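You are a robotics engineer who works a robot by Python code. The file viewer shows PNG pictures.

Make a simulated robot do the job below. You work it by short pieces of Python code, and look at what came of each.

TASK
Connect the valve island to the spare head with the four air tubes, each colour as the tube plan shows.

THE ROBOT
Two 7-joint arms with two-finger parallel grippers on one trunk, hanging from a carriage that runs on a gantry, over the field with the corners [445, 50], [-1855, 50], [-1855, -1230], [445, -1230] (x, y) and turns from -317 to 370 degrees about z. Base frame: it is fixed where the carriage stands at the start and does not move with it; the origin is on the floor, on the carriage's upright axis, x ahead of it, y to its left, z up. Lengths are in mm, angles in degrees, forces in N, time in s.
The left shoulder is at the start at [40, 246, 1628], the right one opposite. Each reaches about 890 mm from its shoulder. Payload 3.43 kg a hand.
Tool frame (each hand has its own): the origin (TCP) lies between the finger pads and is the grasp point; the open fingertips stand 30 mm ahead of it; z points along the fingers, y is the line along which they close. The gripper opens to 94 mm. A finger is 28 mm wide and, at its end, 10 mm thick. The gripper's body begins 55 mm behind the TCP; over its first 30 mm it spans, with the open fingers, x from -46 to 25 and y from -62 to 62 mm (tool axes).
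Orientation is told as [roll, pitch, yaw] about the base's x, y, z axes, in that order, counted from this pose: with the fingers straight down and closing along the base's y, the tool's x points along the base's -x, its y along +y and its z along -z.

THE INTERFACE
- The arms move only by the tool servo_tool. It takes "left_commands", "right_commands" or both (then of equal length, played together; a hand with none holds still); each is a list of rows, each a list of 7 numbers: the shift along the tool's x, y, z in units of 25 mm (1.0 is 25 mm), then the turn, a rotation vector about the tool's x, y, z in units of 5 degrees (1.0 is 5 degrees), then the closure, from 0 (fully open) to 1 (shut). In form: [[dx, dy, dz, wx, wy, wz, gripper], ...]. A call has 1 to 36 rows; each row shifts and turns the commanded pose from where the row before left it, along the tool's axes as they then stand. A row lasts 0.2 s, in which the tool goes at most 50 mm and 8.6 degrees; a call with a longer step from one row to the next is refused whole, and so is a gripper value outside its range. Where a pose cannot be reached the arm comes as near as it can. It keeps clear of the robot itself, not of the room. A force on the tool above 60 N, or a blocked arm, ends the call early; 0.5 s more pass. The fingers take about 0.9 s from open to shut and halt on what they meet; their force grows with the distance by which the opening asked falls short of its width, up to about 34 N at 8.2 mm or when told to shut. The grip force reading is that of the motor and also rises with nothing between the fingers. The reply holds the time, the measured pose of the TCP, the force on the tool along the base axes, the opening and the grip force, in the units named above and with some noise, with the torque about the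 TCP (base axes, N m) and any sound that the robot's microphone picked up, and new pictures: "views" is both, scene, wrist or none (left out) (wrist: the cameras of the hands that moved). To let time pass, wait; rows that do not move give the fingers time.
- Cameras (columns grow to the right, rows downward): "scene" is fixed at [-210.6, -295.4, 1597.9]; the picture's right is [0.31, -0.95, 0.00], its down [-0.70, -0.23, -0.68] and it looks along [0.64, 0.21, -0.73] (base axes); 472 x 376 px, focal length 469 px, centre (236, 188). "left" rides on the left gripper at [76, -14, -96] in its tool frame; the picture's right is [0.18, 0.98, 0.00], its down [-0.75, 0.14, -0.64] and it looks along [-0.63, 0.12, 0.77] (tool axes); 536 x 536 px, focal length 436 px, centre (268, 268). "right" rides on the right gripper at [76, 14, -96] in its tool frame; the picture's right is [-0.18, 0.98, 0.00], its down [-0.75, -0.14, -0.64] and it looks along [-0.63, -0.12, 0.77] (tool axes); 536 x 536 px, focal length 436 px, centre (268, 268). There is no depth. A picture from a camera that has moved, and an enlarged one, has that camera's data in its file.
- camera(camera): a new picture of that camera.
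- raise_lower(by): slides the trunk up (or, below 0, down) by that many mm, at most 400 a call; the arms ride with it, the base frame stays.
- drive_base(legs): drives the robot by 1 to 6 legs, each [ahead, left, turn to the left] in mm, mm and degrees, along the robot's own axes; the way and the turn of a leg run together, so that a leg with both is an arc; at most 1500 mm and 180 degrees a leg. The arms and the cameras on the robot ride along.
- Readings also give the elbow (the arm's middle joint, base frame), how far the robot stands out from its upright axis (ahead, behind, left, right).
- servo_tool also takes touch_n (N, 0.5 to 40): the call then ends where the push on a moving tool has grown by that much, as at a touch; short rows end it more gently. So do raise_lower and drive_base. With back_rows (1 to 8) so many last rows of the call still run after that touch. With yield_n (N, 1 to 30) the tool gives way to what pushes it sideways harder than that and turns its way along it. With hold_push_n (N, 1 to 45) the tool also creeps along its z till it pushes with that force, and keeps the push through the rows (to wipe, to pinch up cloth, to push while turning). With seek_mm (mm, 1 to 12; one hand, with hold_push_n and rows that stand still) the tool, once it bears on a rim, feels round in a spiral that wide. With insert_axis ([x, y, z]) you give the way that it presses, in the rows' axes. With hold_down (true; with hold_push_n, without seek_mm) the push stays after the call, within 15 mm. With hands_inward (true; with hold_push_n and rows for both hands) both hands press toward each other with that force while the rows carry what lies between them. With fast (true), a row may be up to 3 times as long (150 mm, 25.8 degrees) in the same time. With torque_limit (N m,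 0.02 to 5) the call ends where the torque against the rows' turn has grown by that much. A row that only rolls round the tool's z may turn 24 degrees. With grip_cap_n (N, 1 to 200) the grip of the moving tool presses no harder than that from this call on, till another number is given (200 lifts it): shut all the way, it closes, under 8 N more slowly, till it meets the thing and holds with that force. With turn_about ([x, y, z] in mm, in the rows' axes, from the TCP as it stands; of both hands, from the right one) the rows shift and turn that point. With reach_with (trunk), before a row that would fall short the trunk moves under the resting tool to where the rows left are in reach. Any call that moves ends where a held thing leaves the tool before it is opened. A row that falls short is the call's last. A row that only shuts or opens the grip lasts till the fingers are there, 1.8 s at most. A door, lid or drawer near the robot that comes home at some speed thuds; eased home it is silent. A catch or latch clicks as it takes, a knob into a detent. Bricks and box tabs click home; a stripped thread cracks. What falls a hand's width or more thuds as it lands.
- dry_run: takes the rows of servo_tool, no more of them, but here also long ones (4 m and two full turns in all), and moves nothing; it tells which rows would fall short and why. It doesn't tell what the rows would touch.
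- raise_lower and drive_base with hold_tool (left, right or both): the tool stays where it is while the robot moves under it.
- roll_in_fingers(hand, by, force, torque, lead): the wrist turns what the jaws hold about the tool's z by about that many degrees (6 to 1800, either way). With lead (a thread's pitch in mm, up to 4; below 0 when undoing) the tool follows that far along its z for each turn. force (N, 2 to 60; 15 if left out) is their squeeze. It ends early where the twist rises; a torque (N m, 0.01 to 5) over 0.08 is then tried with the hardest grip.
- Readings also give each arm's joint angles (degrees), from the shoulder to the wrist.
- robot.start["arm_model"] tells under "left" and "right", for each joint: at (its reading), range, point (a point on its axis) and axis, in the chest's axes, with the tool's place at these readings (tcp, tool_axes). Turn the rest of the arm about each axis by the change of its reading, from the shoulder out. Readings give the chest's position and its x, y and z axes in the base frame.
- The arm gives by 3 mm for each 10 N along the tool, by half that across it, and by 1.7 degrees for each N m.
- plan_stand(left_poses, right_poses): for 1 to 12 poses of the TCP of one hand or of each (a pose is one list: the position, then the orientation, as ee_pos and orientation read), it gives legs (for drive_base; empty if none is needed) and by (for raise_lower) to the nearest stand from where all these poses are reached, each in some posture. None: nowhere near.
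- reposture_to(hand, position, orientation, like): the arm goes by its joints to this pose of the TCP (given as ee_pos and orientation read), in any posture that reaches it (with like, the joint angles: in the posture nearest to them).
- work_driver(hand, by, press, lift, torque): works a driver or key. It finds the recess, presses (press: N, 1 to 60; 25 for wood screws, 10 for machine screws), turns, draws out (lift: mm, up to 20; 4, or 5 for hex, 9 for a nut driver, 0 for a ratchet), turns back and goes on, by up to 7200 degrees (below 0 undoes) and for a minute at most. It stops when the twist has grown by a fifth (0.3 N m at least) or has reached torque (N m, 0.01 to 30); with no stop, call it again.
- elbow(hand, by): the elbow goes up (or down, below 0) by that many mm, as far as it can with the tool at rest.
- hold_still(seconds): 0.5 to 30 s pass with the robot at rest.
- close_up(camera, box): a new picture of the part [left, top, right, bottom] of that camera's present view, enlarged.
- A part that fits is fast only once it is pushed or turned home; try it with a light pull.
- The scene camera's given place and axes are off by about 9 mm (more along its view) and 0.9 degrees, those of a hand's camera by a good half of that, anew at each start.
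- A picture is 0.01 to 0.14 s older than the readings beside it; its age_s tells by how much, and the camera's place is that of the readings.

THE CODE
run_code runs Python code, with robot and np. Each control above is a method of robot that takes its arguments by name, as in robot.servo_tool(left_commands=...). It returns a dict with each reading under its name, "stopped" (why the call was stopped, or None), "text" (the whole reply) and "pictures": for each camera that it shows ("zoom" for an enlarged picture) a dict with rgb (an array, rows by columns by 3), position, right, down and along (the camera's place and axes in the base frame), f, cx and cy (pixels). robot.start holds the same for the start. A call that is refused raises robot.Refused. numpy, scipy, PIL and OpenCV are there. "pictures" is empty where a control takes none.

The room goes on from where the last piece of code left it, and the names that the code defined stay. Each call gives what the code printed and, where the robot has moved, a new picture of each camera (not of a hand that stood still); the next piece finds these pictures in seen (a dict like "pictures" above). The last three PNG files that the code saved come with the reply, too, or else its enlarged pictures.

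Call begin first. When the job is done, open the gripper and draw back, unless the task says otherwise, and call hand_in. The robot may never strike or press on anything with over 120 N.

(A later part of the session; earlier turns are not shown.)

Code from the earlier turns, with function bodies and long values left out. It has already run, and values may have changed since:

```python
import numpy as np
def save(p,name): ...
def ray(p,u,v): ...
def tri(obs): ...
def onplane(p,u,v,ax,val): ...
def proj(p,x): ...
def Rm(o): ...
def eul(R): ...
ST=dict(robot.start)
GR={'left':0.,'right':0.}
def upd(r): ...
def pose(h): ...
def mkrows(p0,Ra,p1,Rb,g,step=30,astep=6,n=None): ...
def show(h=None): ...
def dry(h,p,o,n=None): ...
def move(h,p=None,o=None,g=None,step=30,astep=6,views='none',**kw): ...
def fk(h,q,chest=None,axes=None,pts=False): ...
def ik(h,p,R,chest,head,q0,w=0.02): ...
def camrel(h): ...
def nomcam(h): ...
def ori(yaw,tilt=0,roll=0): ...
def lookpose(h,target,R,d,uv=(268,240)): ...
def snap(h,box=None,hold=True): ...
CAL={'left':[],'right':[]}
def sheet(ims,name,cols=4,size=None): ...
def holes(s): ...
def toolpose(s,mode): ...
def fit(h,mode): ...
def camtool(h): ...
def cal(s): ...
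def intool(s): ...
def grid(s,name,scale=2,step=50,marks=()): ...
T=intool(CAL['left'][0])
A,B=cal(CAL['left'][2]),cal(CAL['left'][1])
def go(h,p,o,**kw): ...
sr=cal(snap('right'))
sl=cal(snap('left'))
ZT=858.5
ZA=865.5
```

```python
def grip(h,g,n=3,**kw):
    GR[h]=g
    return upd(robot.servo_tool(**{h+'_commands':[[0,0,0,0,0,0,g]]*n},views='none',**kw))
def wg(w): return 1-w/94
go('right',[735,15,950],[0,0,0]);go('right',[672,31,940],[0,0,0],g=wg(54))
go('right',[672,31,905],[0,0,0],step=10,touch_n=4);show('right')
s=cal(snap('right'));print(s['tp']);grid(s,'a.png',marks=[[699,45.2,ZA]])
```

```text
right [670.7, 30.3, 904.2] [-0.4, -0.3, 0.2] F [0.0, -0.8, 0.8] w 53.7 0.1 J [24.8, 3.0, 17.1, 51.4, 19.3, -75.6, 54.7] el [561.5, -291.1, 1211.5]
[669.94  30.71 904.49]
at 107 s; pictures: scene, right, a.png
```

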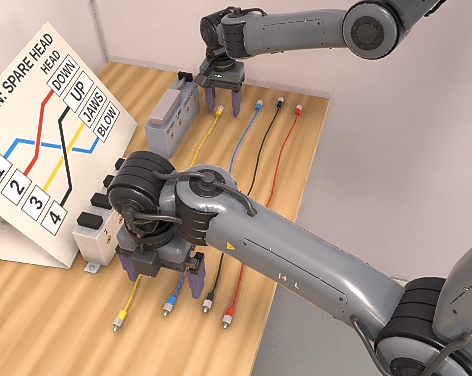

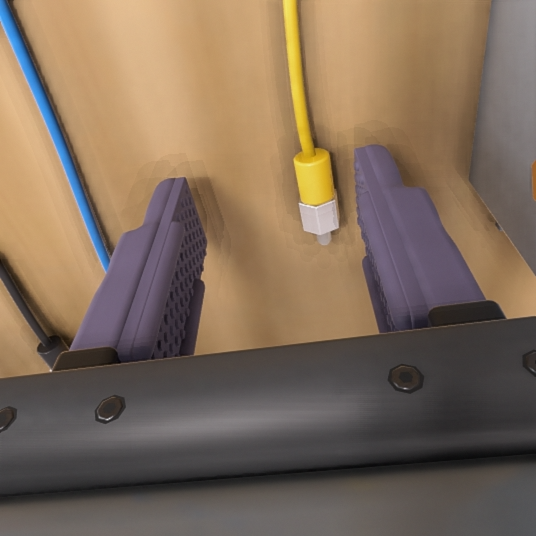

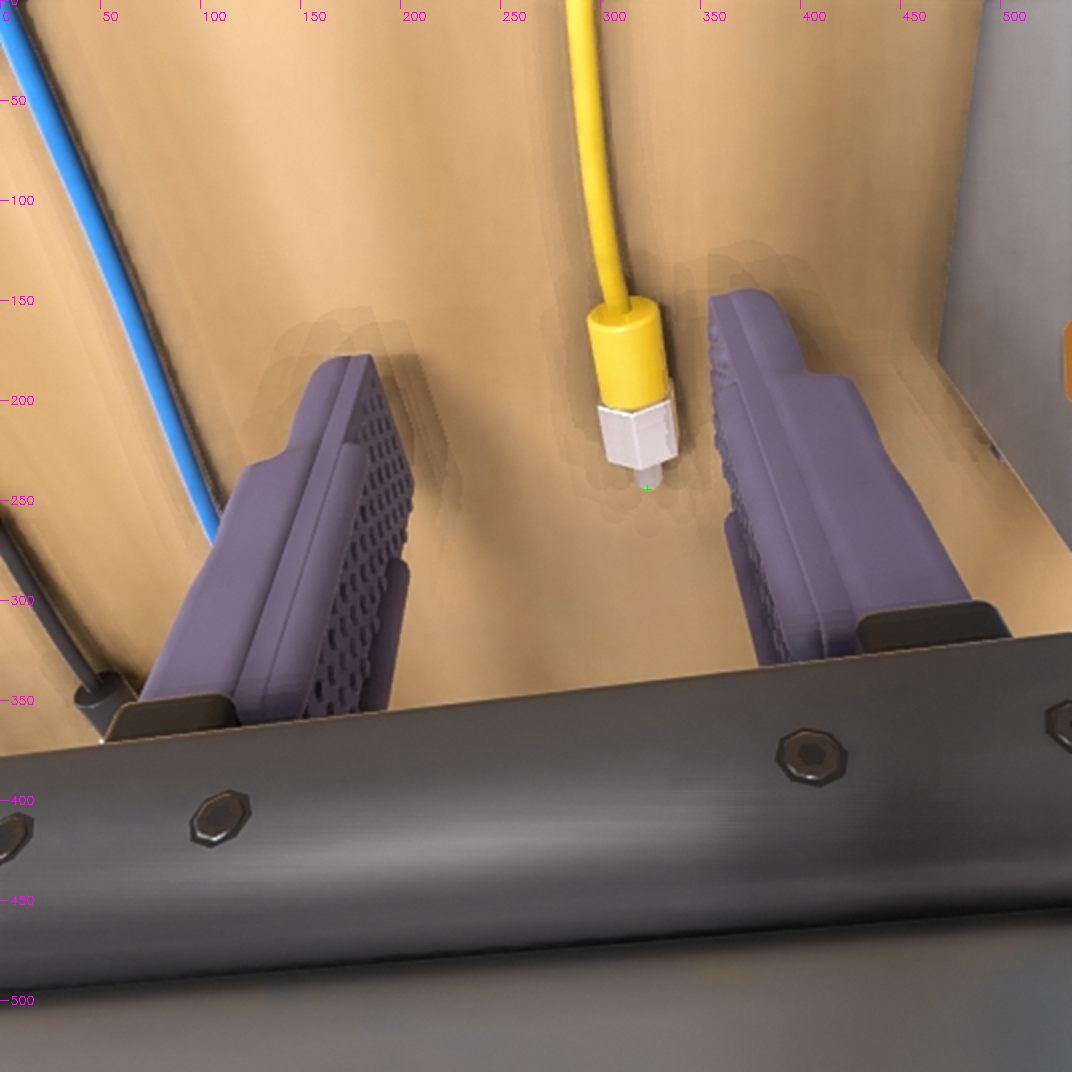

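```python
def rel(h,d=(0,0,0),rv=(0,0,0),n=None,step=10,base=True,extra=0,**kw):
    p,R=pose(h);d=np.array(d,float);rv=np.array(rv,float)
    if base: d=R.T@d;rv=R.T@rv
    if n is None:n=max(1,int(np.ceil(max(np.linalg.norm(d)/step,np.linalg.norm(rv)/5))))
    rows=[[*map(float,d/n/25),*map(float,rv/n/5),GR[h]]]*n+[[0,0,0,0,0,0,GR[h]]]*extra
    r=upd(robot.servo_tool(**{h+'_commands':rows},views='none',**kw))
    if r['stopped']:print('STOP:',r['stopped'][:110])
    return r
def closeslow(h,w0,w1=8,dw=4):
    rows=[[0,0,0,0,0,0,wg(w)] for w in np.arange(w0-dw,w1,-dw)]+[[0,0,0,0,0,0,1.]]*3
    GR[h]=1.
    return upd(robot.servo_tool(**{h+'_commands':rows},views='none'))
rel('right',[1.5,1,-10])
rel('right',[0,0,-8],step=1,touch_n=3);show('right')
rel('right',[0,0,1.3],extra=1);show('right')
closeslow('right',54);show('right')
s=cal(snap('right'));print(s['tp'])
z=cal(snap('right',[190,130,350,290],hold=False));grid(z,'a.png')
```

```text
STOP: stopped in row 7 (right hand): the force on the tool changed by as much as was asked; the commanded pose now l
right [672.8, 30.9, 889.2] [-0.4, -0.2, 0.2] F [-0.5, -0.6, 0.3] w 53.7 0.0 J [26.5, 3.3, 18.3, 46.5, 18.1, -72.2, 55.1] el [563.3, -279.7, 1216.4]
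STOPPED stopped in row 7 (right hand): the force on the tool changed by as much as was asked; the commanded pose now lies on the row's line, as far along as the tool got
right [671.1, 30.7, 889.8] [-0.4, -0.3, 0.2] F [-0.1, -0.1, 1.0] w 53.6 0.0 J [26.4, 3.3, 18.2, 46.8, 18.2, -72.4, 55.0] el [563.3, -279.7, 1216.4]
right [670.8, 30.5, 890.0] [-0.5, 0.2, 0.2] F [0.2, -0.2, 0.0] w 13.5 34.3 J [26.5, 3.3, 18.4, 46.8, 18.0, -72.7, 54.9] el [563.3, -279.7, 1216.4]
[671.27  31.8  891.31]
at 114 s; pictures: scene, right, a.png
```

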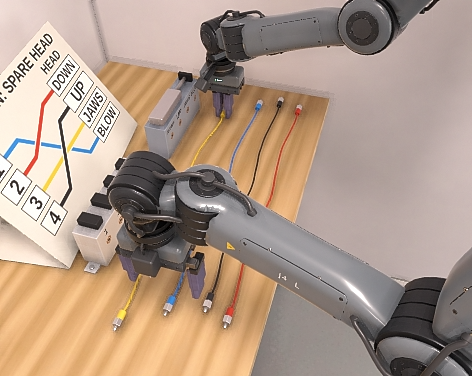

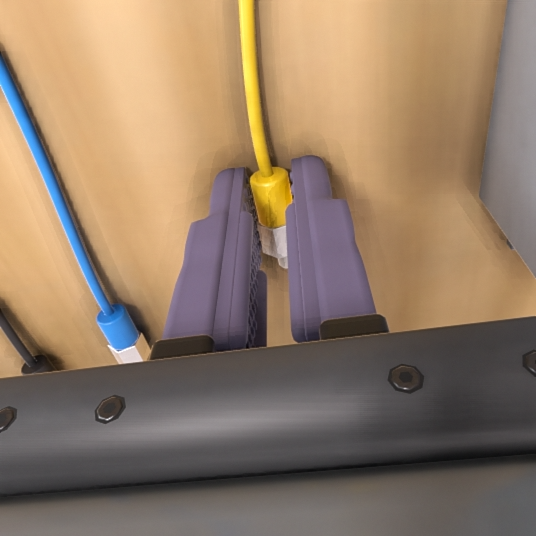

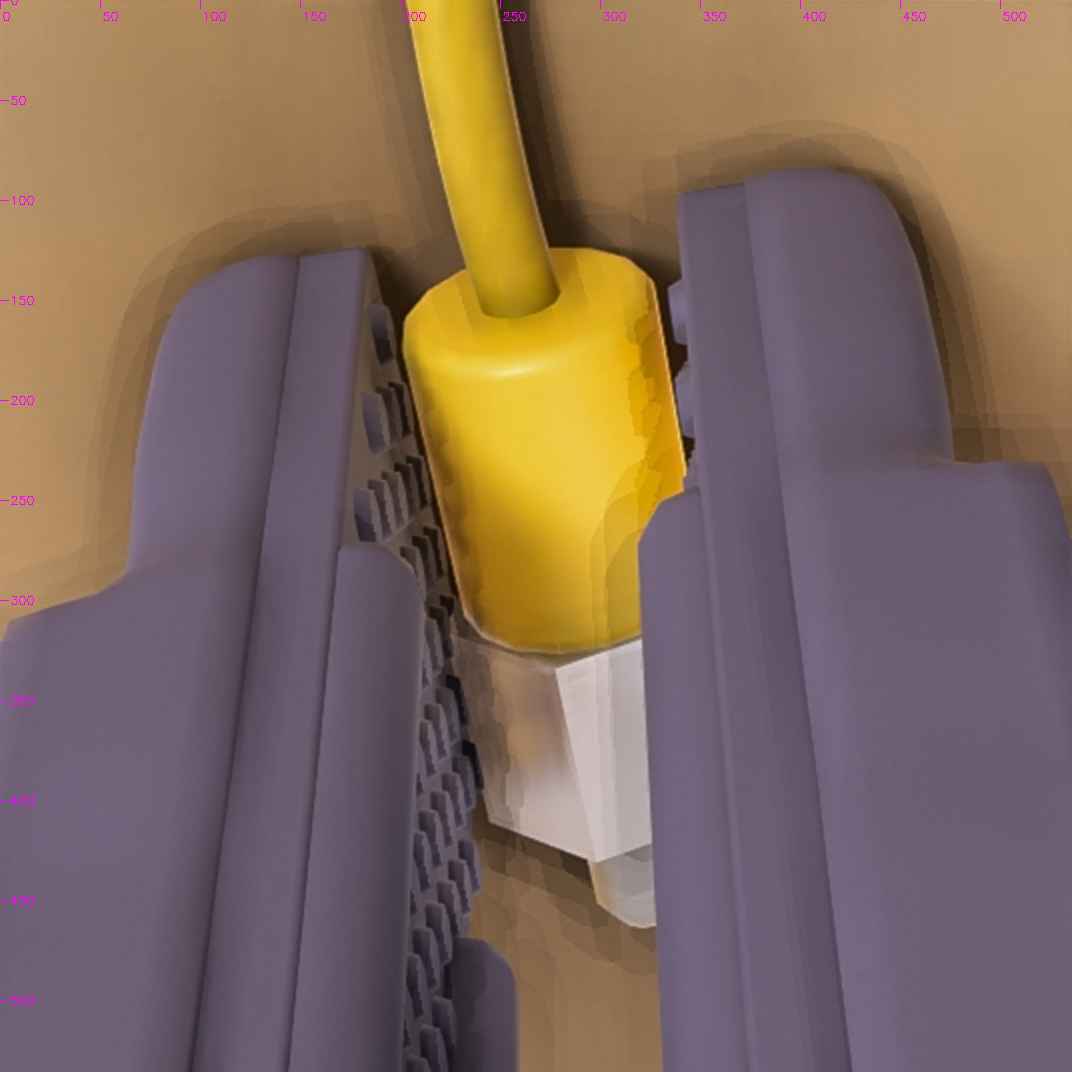

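```python
T=intool(z)
print('tip',onplane(T,322,464,1,0),onplane(T,322,464,2,25),'ridge front',onplane(T,299,430,1,0),'ridge rear',onplane(T,278,334,1,0))
go('right',[668,20,960],[0,0,0],step=15);show('right')
go('right',[615,20,950],[0,0,90],step=15,astep=5);show('right')
go('left',[250,-20,1020],[0,0,90])
Ro=ori(10,25);po=lookpose('left',[608,85,909],Ro,310,(268,200));print(po,ik('left',po,Ro,ST['chest position'],90.4,np.array(ST['left_joint angles'])))
print(dry('left',po,Ro))
```

```text
tip [-24.27   0.    21.93] [-26.81  -0.3   25.  ] ridge front [-7.54  0.    6.99] ridge rear [3.72 0.   6.46]
right [669.6, 21.8, 961.7] [-0.4, 0.0, -0.4] F [0.5, -0.3, 0.0] w 13.5 33.9 J [19.8, 3.6, 13.0, 67.4, 23.9, -87.5, 53.4] el [559.6, -315.7, 1199.7]
right [614.6, 21.5, 950.1] [-0.2, -0.4, 90.0] F [0.0, 0.2, -0.1] w 13.5 33.3 J [16.0, 4.5, 11.0, 70.3, -16.5, -86.3, 5.1] el [564.3, -332.8, 1193.8]
[ 467.66   44.82 1028.49] (array([ 39.98, -22.64, -20.84,  35.1 , -33.41, -59.28, -18.57]), np.float64(0.02731083359326009), array([ 179.39, -238.31, 1289.61]))
every row is in reach
at 123 s; pictures: scene, right, left
```

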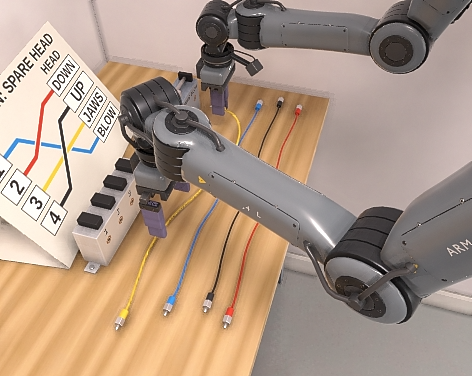

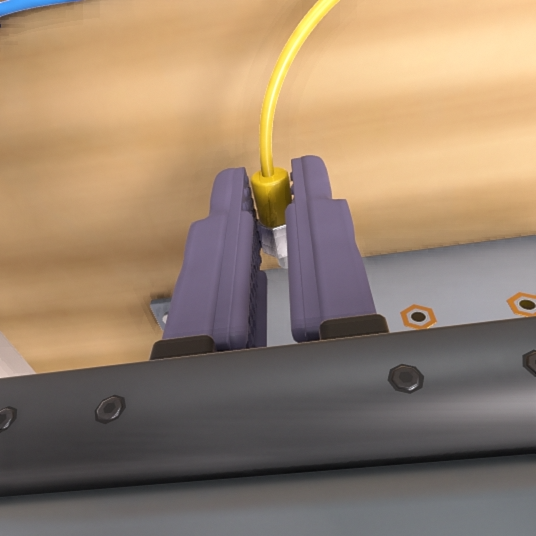

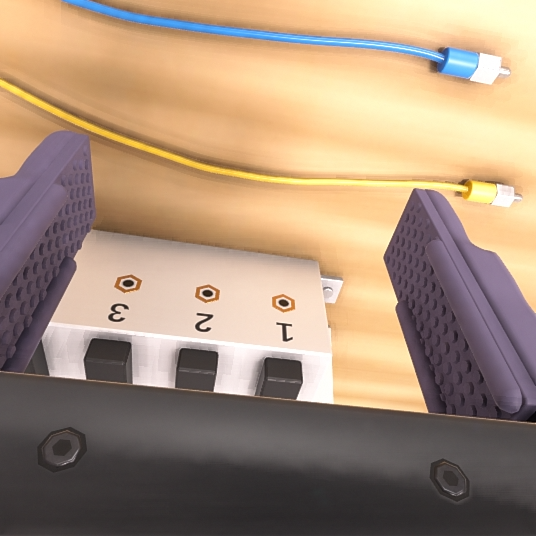

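```python
PORT={'1':[212.7,100.2,908.8],'2':[260.9,100.2,908.8],'3':[309.1,100.2,908.8],'4':[357.3,100.2,908.8],'DOWN':[512.5,100.4,908.8],'UP':[560.4,100.4,908.8],'JAWS':[608.2,100.4,908.8],'BLOW':[656.0,100.4,908.8]}
Ro=ori(20,35);po=lookpose('left',[608,85,909],Ro,340,(268,200));print(po,ik('left',po,Ro,ST['chest position'],90.4,np.array(ST['left_joint angles'])))
go('left',po,Ro);show('left')
go('right',[608.2,45,934.3],[0,0,90],step=10)
go('right',[608.2,61,934.3],[0,0,90],step=5,touch_n=4)
s=cal(snap('right'));print(s['tp'],eul(s['tR']))
def zoomat(h,x,half=45,hold=False):
    s=snap(h,hold=hold)
    if h!='scene': s=cal(s)
    u=proj(s,x);W=s['rgb'].shape
    u=np.clip(u,half,[W[1]-half,W[0]-half])
    z=snap(h,[u[0]-half,u[1]-half,u[0]+half,u[1]+half],hold=False)
    return z if h=='scene' else cal(z)
zl=zoomat('left',[608,85,909]);grid(zl,'a.png',marks=[PORT['JAWS']])
zr=zoomat('right',[608,92,909],80);grid(zr,'b.png',marks=[PORT['JAWS']])
```

```text
[ 434.75    2.76 1013.8 ] (array([ 22.45, -11.56, -27.75,  62.83, -39.56, -52.9 ,  -1.22]), np.float64(0.008939213571000615), array([ 121.35, -308.03, 1213.68]))
left [435.1, 4.5, 1013.2] [0.2, -35.2, 19.7] F [-0.8, 0.7, -0.2] w 94.0 0.1 J [23.7, -10.5, -29.6, 62.3, -40.8, -51.4, 1.4] el [117.1, -306.4, 1212.6]
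[608.86  59.15 935.66] [-0.29 -0.24 89.94]
at 129 s; pictures: scene, right, left, a.png, b.png
```

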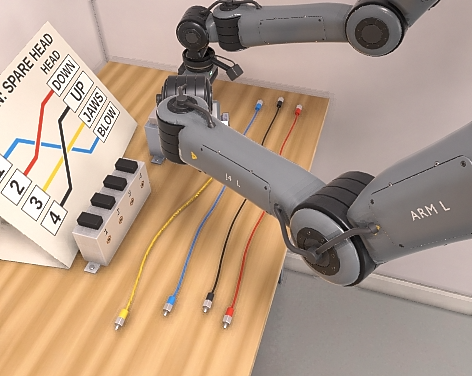

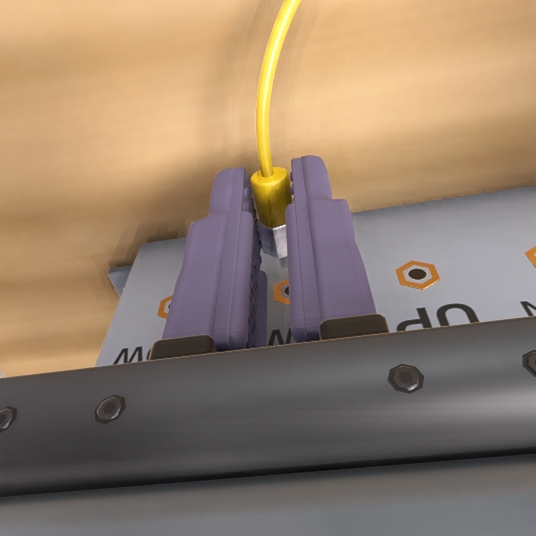

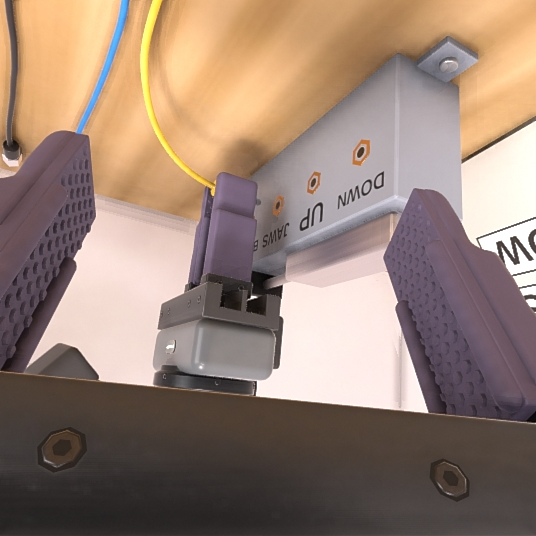

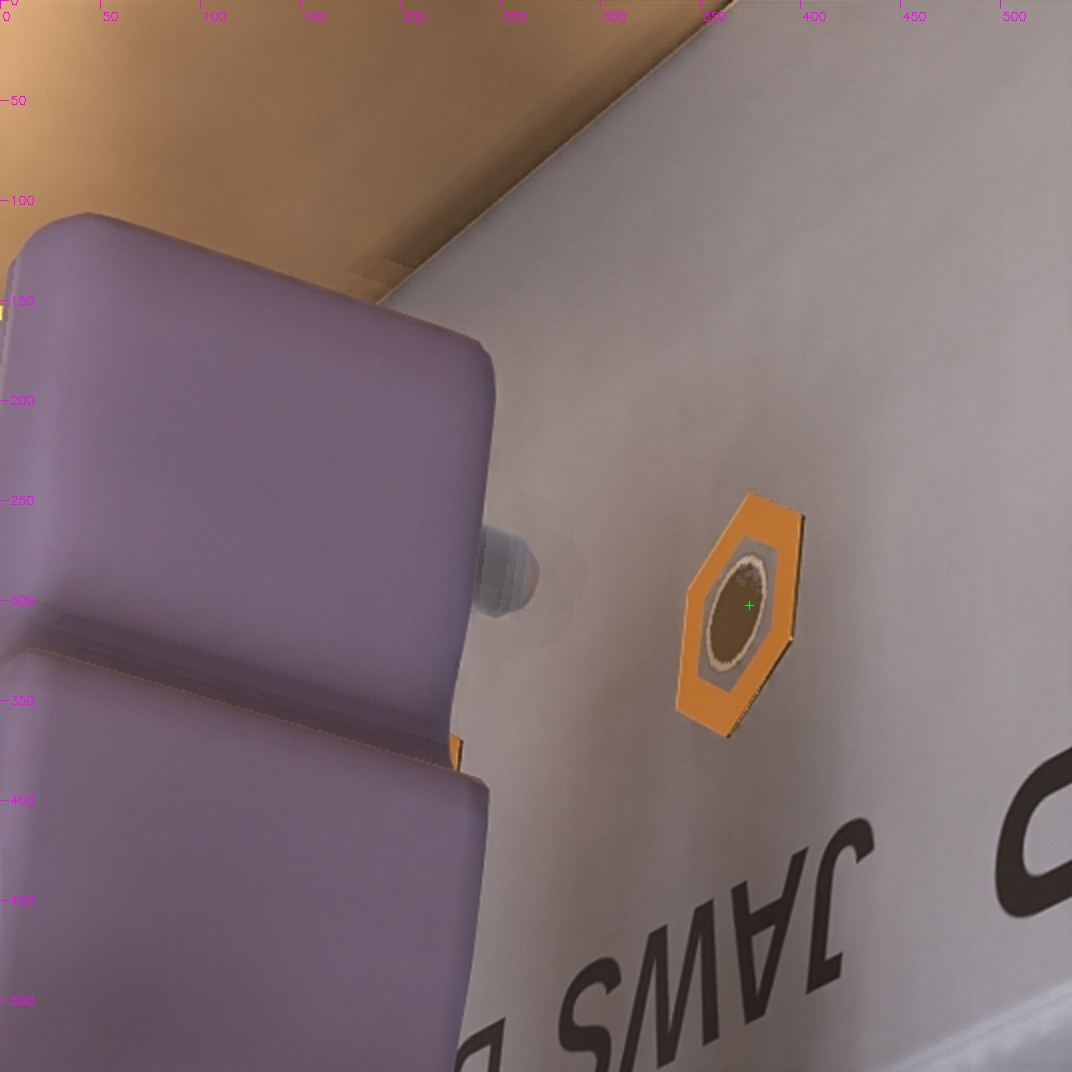

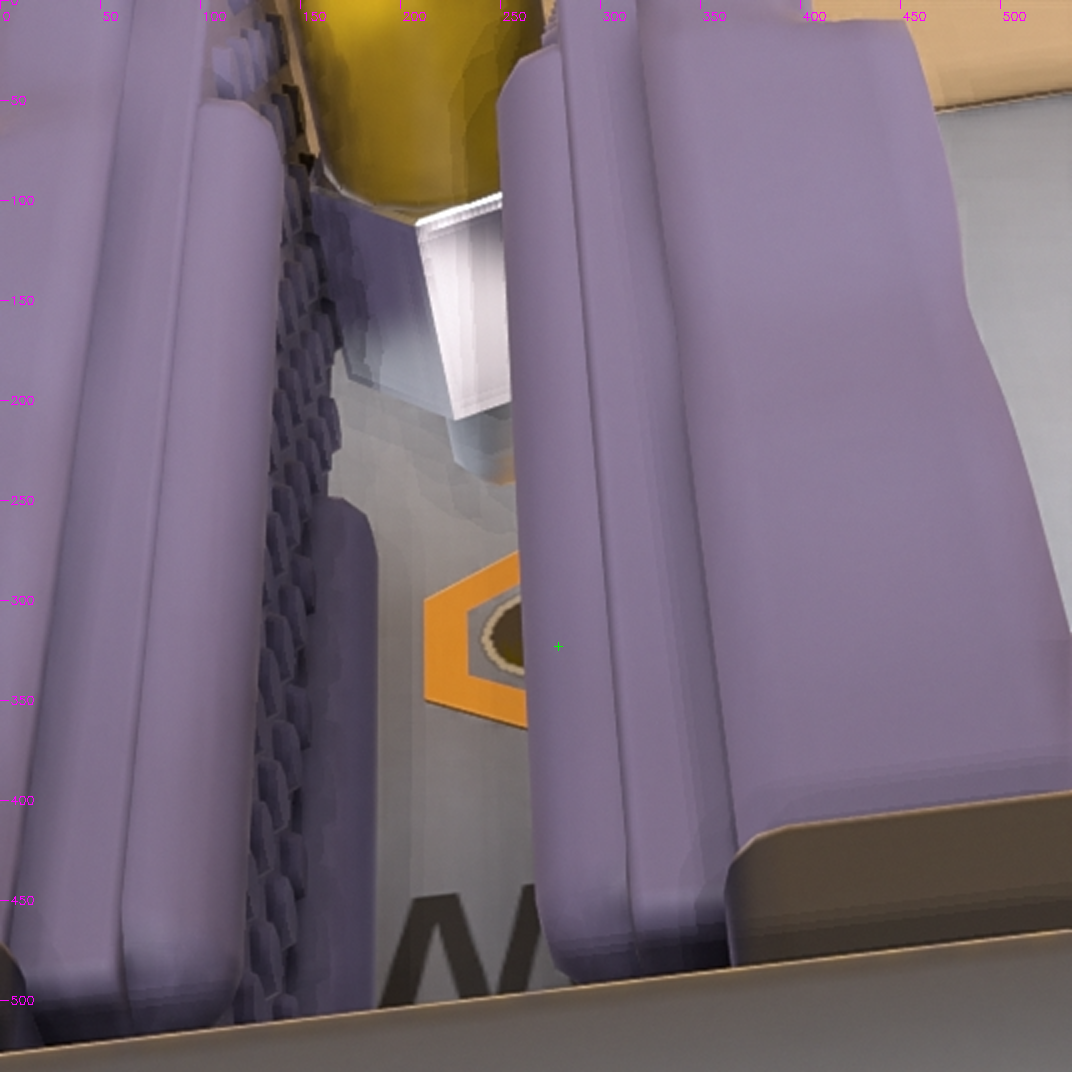

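```python
print('port',onplane(zl,368,306,0,608.2),'tip',onplane(zl,263,289,0,608.2))
print('port r',onplane(zr,268,317,1,100.4),'tip r',onplane(zr,251,238,1,86), 'hex left corners',onplane(zr,212,300,1,100.4),onplane(zr,212,350,1,100.4))
print(zr['tp'])
s=cal(snap('right',hold=False));print([onplane(s,*u,1,100.4) for u in holes(s)])
print(onplane(s,417.3,274.5,1,100.4))
```

```text
port [608.2   99.45 909.5 ] tip [608.2   84.5  911.59]
port r [609.51 100.4  907.5 ] tip r [609.35  86.   910.01] hex left corners [616.19 100.4  903.23] [616.24 100.4  911.86]
[608.86  59.15 935.66]
[array([560.8 , 100.4 , 907.45])]
[560.87 100.4  907.63]
at 129 s; pictures: none, as the robot has not moved
```

```python
rel('right',[0,11,-2.1],step=3,touch_n=3)
s=cal(snap('right'));print(s['tp'],eul(s['tR']),ST['right_wrist_force'])
zl=zoomat('left',[608,90,909]);a=grid(zl,None,marks=[PORT['JAWS']])
zr=zoomat('right',[608,95,909],45);b=grid(zr,None,marks=[PORT['JAWS']])
sheet([a,b],'a.png',cols=2,size=800)
```

```text
[608.85  70.89 933.58] [-0.28 -0.3  89.88] [1.2, 0.5, 0.2]
at 131 s; pictures: scene, right, a.png
```

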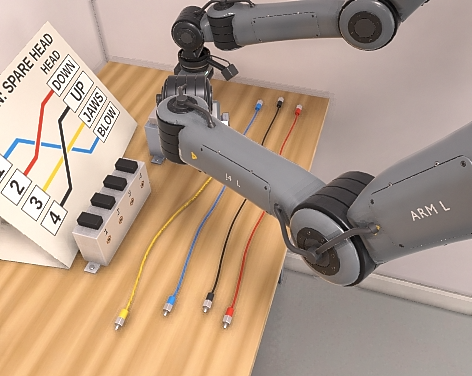

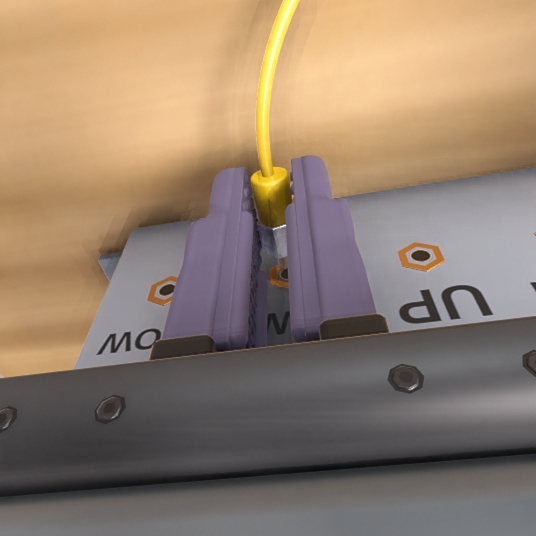

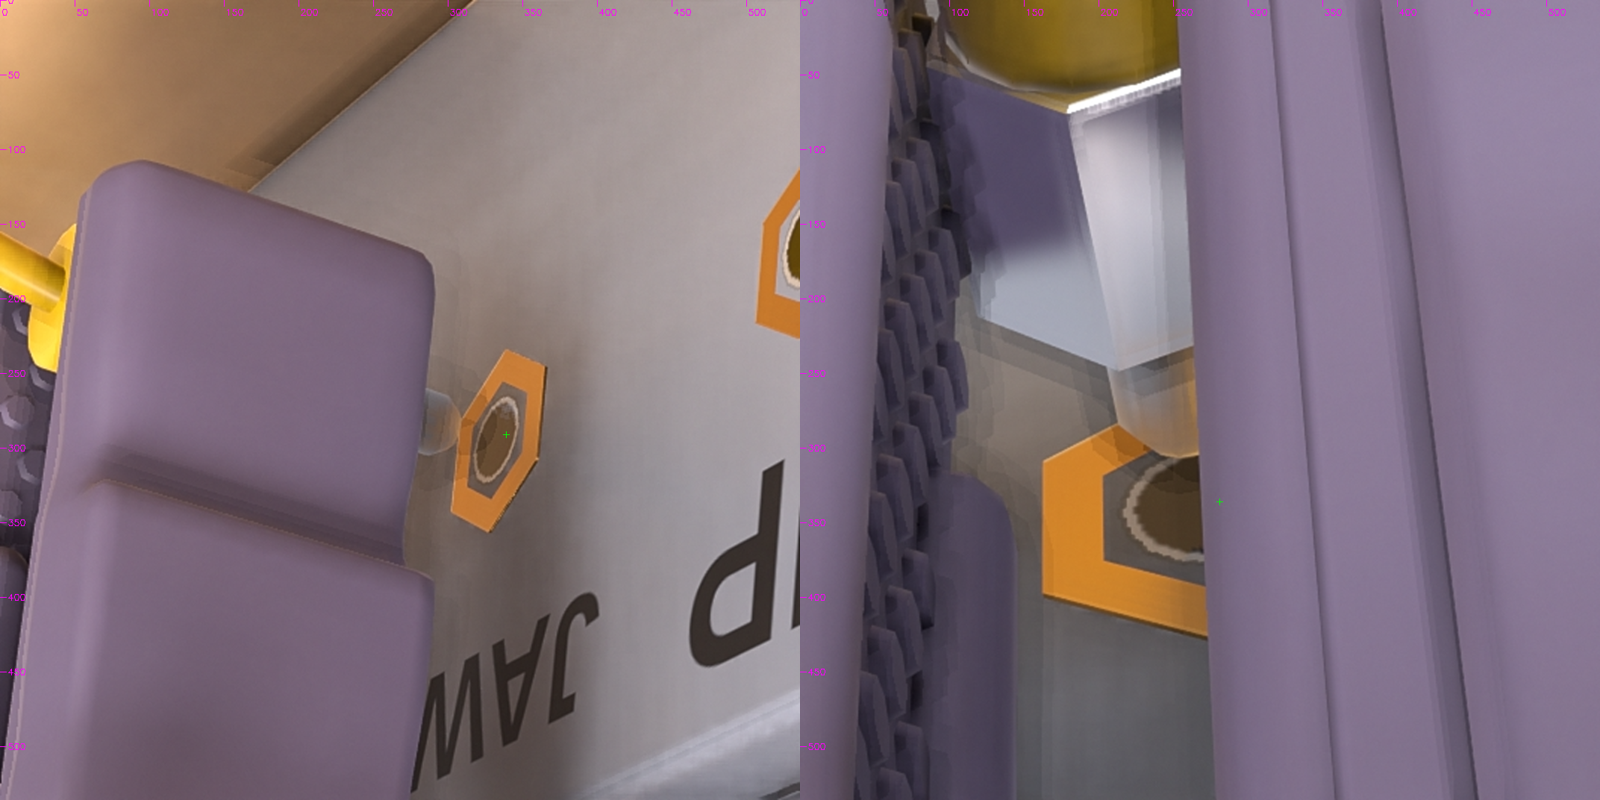

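```python
def extra(r):
    return [l for l in r['text'].split('\n') if not any(l.startswith(k) for k in('time_s','left_','right_','trunk','robot x','stands','chest'))]
def creep(h,n,fmax,d=1.0):
    for i in range(n):
        r=rel(h,[0,d,0],extra=2)
        F=np.array(ST[h+'_wrist_force']);print(i,ST[h+'_ee_pos'],F,ST[h+'_wrist_torque'],extra(r))
        if np.linalg.norm(F)>fmax or r['stopped']:break
creep('right',13,8)
zl=zoomat('left',[608,90,909]);a=grid(zl,None)
zr=zoomat('right',[608,90,909],60);b=grid(zr,None)
sheet([a,b],'a.png',cols=2,size=800)
```

```text
0 [607.6, 70.3, 934.2] [ 0.   1.  -0.4] [0.0, -0.03, -0.01] ["right joints allow a turn about the tool's z of: [320.0, -310.0]"]
1 [609.1, 73.7, 933.3] [0.6 0.7 0.2] [-0.01, 0.01, -0.02] ["right joints allow a turn about the tool's z of: [320.0, -310.0]"]
2 [608.9, 73.1, 933.8] [-0.5 -0.1  0.2] [0.01, 0.01, 0.03] ["right joints allow a turn about the tool's z of: [320.0, -310.0]"]
3 [608.1, 74.2, 932.8] [-0.4 -0.4 -0.3] [-0.02, -0.02, 0.04] ["right joints allow a turn about the tool's z of: [320.0, -310.0]"]
4 [608.4, 75.4, 933.0] [-0.8 -1.8  0.1] [0.0, 0.01, 0.02] ["right joints allow a turn about the tool's z of: [320.0, -310.0]"]
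5 [608.5, 75.9, 933.0] [-1.5 -2.7  0.8] [-0.02, 0.06, -0.01] ["right joints allow a turn about the tool's z of: [320.0, -310.0]"]
6 [608.3, 76.6, 933.1] [-1.8 -3.2  1.8] [-0.02, 0.01, 0.03] ["right joints allow a turn about the tool's z of: [320.0, -310.0]"]
7 [608.3, 78.4, 933.0] [-1.7 -3.5  1.7] [-0.03, 0.03, 0.02] ["right joints allow a turn about the tool's z of: [320.0, -310.0]"]
8 [608.4, 78.6, 933.1] [-2.9 -6.2  2.5] [-0.07, 0.05, 0.06] ["right joints allow a turn about the tool's z of: [320.0, -310.0]"]
9 [608.5, 78.7, 932.7] [-2.6 -6.1  4.2] [-0.02, 0.06, 0.06] ["right joints allow a turn about the tool's z of: [320.0, -310.0]"]
10 [608.5, 79.1, 932.7] [-2.7 -7.2  4.2] [-0.07, 0.08, 0.06] ["right joints allow a turn about the tool's z of: [320.0, -310.0]"]
at 139 s; pictures: scene, right, a.png
```

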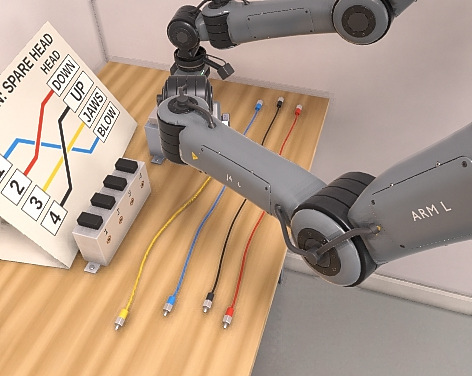

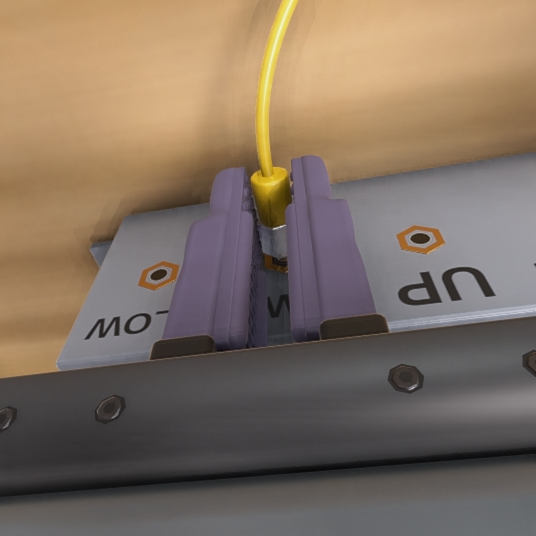

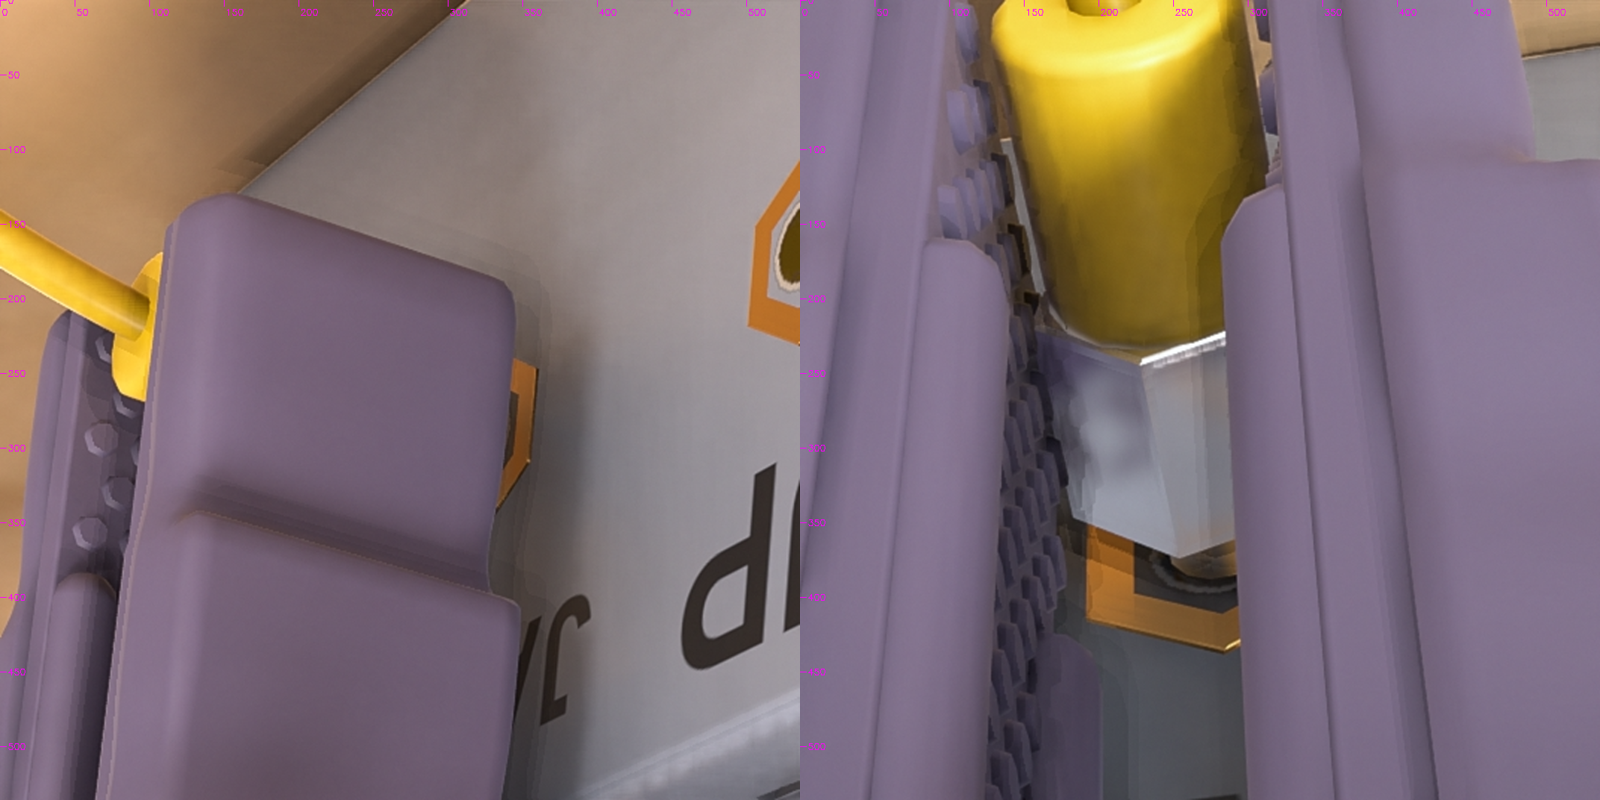

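```python
def extra(r):
    return [l for l in r['text'].split('\n') if not any(l.startswith(k) for k in('time_s','left_','right_','trunk','robot x','stands','chest','right joints','left joints'))]
r=rel('right',[-0.4,0,0.9],extra=3);print(ST['right_ee_pos'],ST['right_wrist_force'])
creep('right',8,18)
zr=zoomat('right',[608,90,909],60);b=grid(zr,'a.png')
```

```text
[608.4, 79.2, 932.8] [-1.4, -6.0, 0.6]
0 [608.8, 78.0, 933.5] [-2.3 -8.6  2.6] [-0.14, 0.0, 0.05] []
1 [608.8, 78.5, 933.6] [-2.4 -9.   3.5] [-0.09, 0.06, 0.02] []
2 [608.8, 80.0, 934.2] [ -2.1 -10.2   4.4] [-0.14, 0.05, 0.05] []
3 [609.1, 80.9, 933.6] [ -1.  -12.5   4. ] [-0.2, 0.03, 0.04] []
4 [608.3, 82.8, 932.9] [-2.5 -9.3  3. ] [-0.17, 0.04, 0.03] ['heard: snap']
5 [607.9, 83.2, 934.7] [-1.9 -9.   4.6] [-0.15, 0.06, 0.03] []
6 [608.0, 83.6, 934.8] [ -2.1 -10.5   4.2] [-0.17, 0.05, 0.06] []
7 [607.9, 83.7, 934.8] [ -2.2 -13.    5.9] [-0.22, 0.04, 0.05] []
at 145 s; pictures: scene, right, a.png
```

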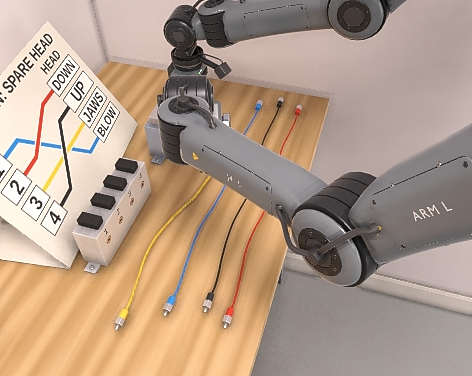

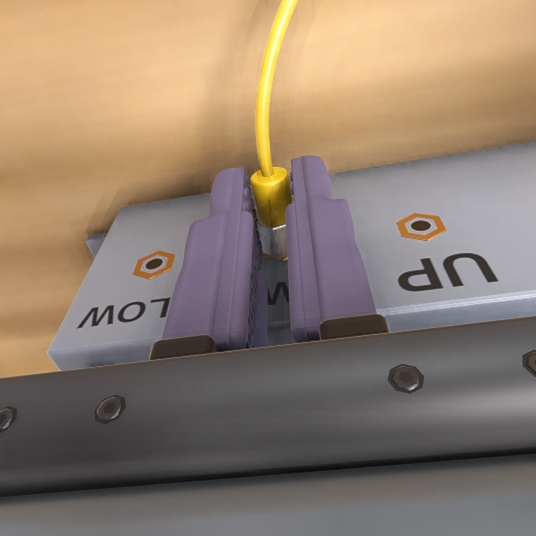

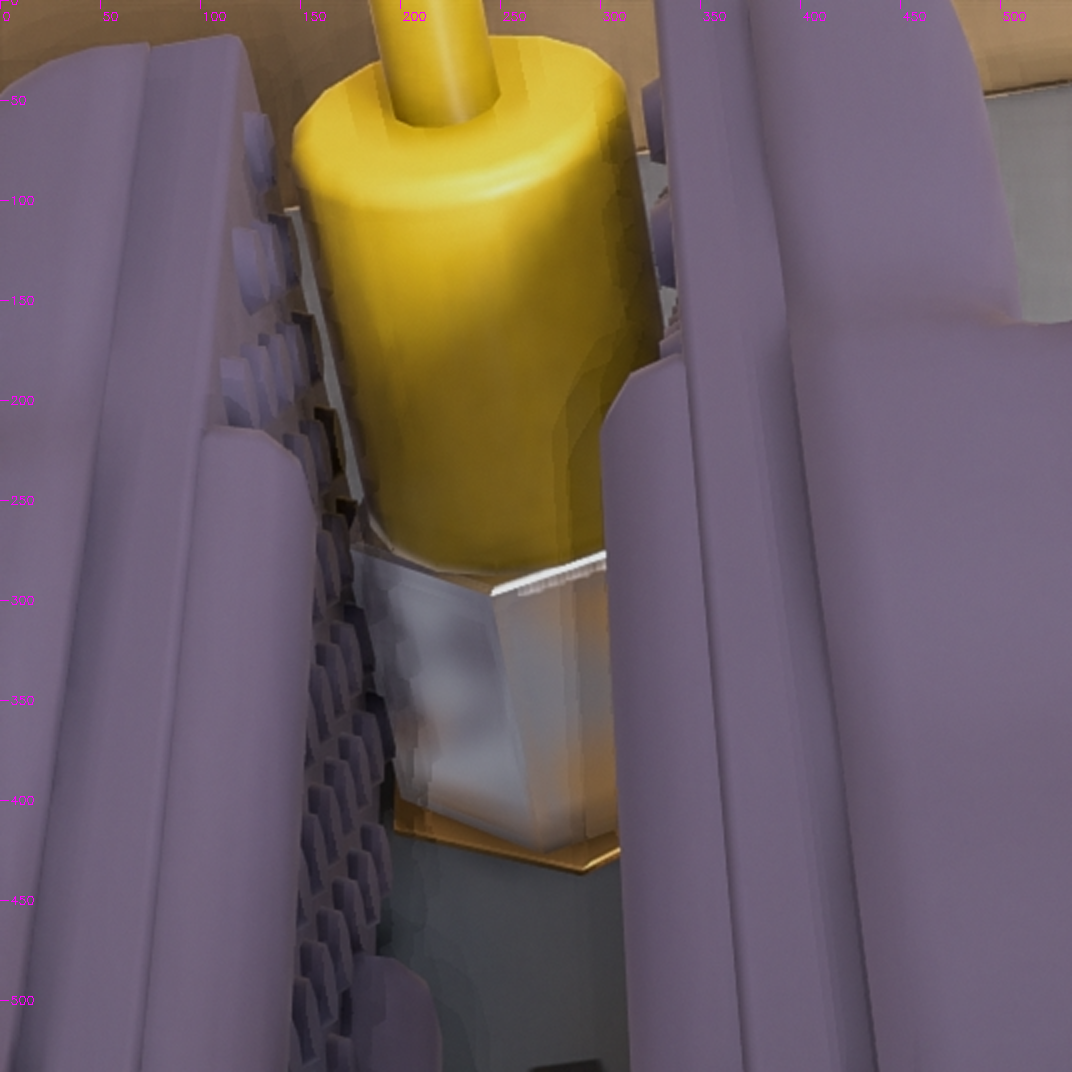

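```python
creep('right',4,23)
zr=zoomat('right',[608,90,909],60);a=grid(zr,None)
for i in range(12):
    r=rel('right',[0,-1.5,0],extra=2);F=ST['right_wrist_force'];print(ST['right_ee_pos'],F,extra(r))
    if F[1]>5:break
zr=zoomat('right',[608,90,909],60);b=grid(zr,None)
sheet([a,b],'a.png',cols=2,size=800)
```

```text
0 [607.9, 83.7, 934.8] [ -1.  -12.4   6.2] [-0.24, 0.07, 0.02] []
1 [608.8, 85.1, 933.8] [ -3.4 -19.4  10.9] [-0.3, 0.07, 0.05] []
2 [608.8, 85.2, 933.8] [ -3.4 -19.1  10.4] [-0.31, 0.05, 0.03] []
3 [608.8, 85.4, 933.7] [ -3.3 -21.   11.9] [-0.37, 0.05, 0.06] []
[608.8, 85.3, 933.7] [-2.7, -19.1, 11.2] []
[608.8, 85.2, 933.6] [-2.5, -12.1, 4.9] []
[608.8, 85.1, 933.6] [-1.8, -10.8, 4.4] []
[608.8, 84.9, 933.5] [-1.4, -4.9, 0.8] []
[608.8, 84.9, 933.5] [-2.3, -4.0, -0.5] []
[608.8, 84.7, 933.4] [-1.7, -0.3, -3.9] []
[608.7, 84.6, 933.4] [-0.6, 3.5, -5.0] []
[608.3, 84.9, 933.0] [0.0, 6.0, -6.2] []
at 154 s; pictures: scene, a.png
```

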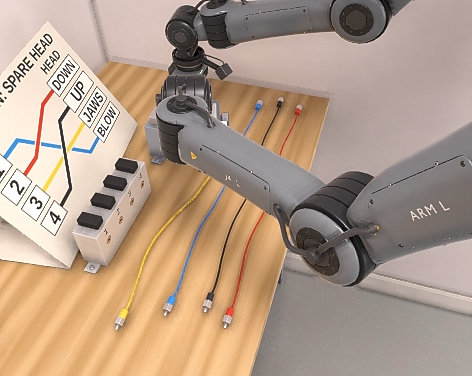

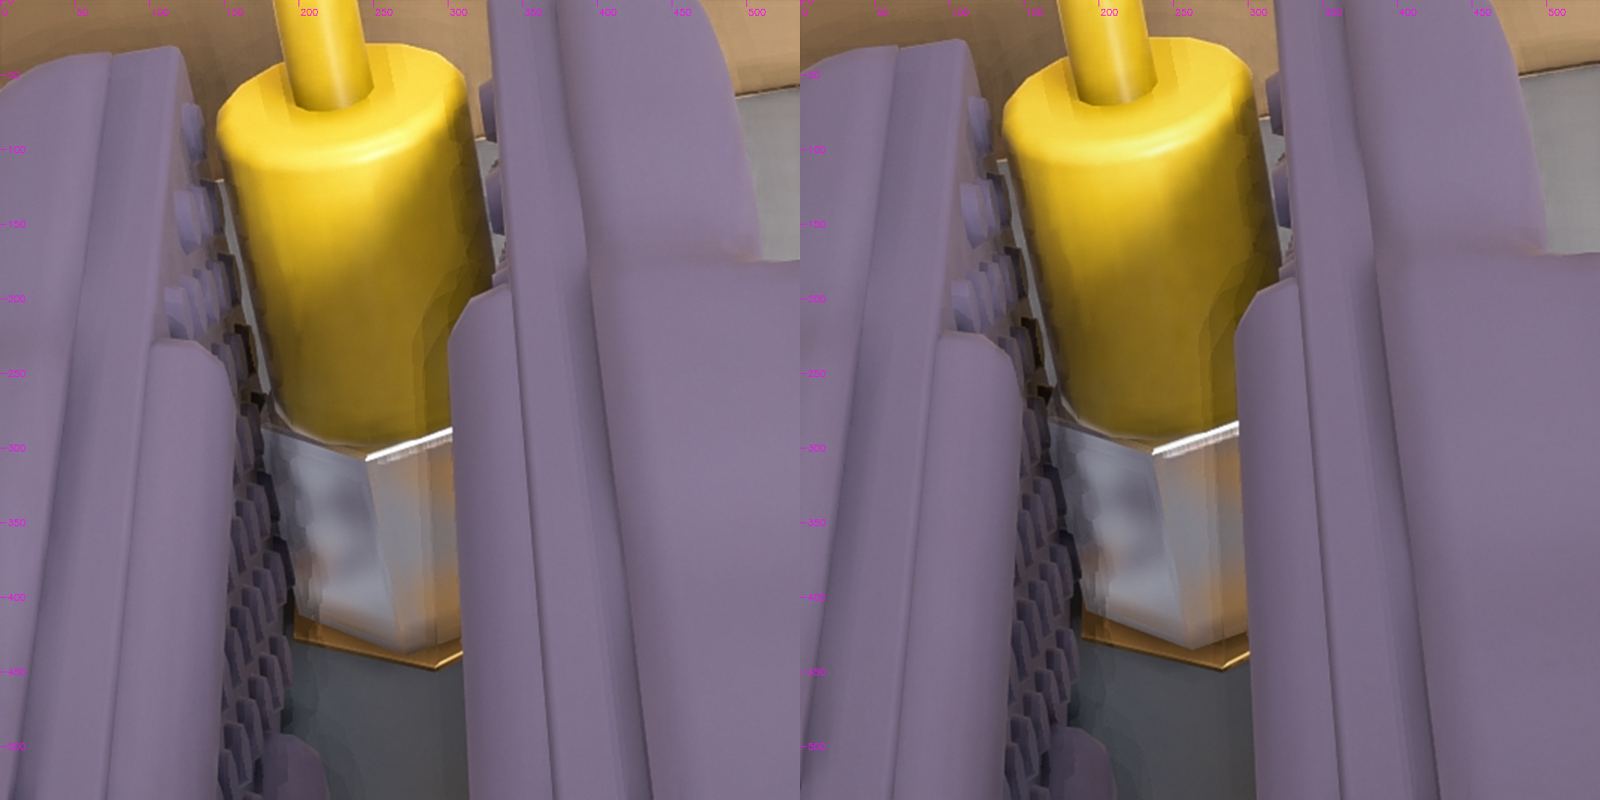

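```python
def release(h):
    for i in range(3):
        upd(robot.hold_still(seconds=0.5));F=np.array(ST[h+'_wrist_force'])
        if abs(F[1])<1.5:break
        rel(h,[0,np.clip(F[1]/2.4,-5,5),0],extra=1)
    print('F before opening',ST[h+'_wrist_force'])
    grip(h,wg(30),n=5);print(ST[h+'_gripper_width'],ST[h+'_wrist_force'])
    rel(h,[0,-4,0],step=4)
    rel(h,[0,0,25],step=5,touch_n=5)
    rel(h,[0,-15,35],step=15)
release('right')
go('right',[620,20,1020],[0,0,90])
zl=zoomat('left',[608,80,909],hold=True);grid(zl,'a.png')
go('left',[250,-20,1020],[0,0,90]);go('left',[110,10,980],[0,0,180],g=wg(40))
sl=cal(snap('left'));grid(sl,'b.png')
```

```text
F before opening [-1.2, 0.6, -3.0]
29.7 [-0.7, 0.0, 0.0]
at 168 s; pictures: scene, right, left, a.png, b.png
```

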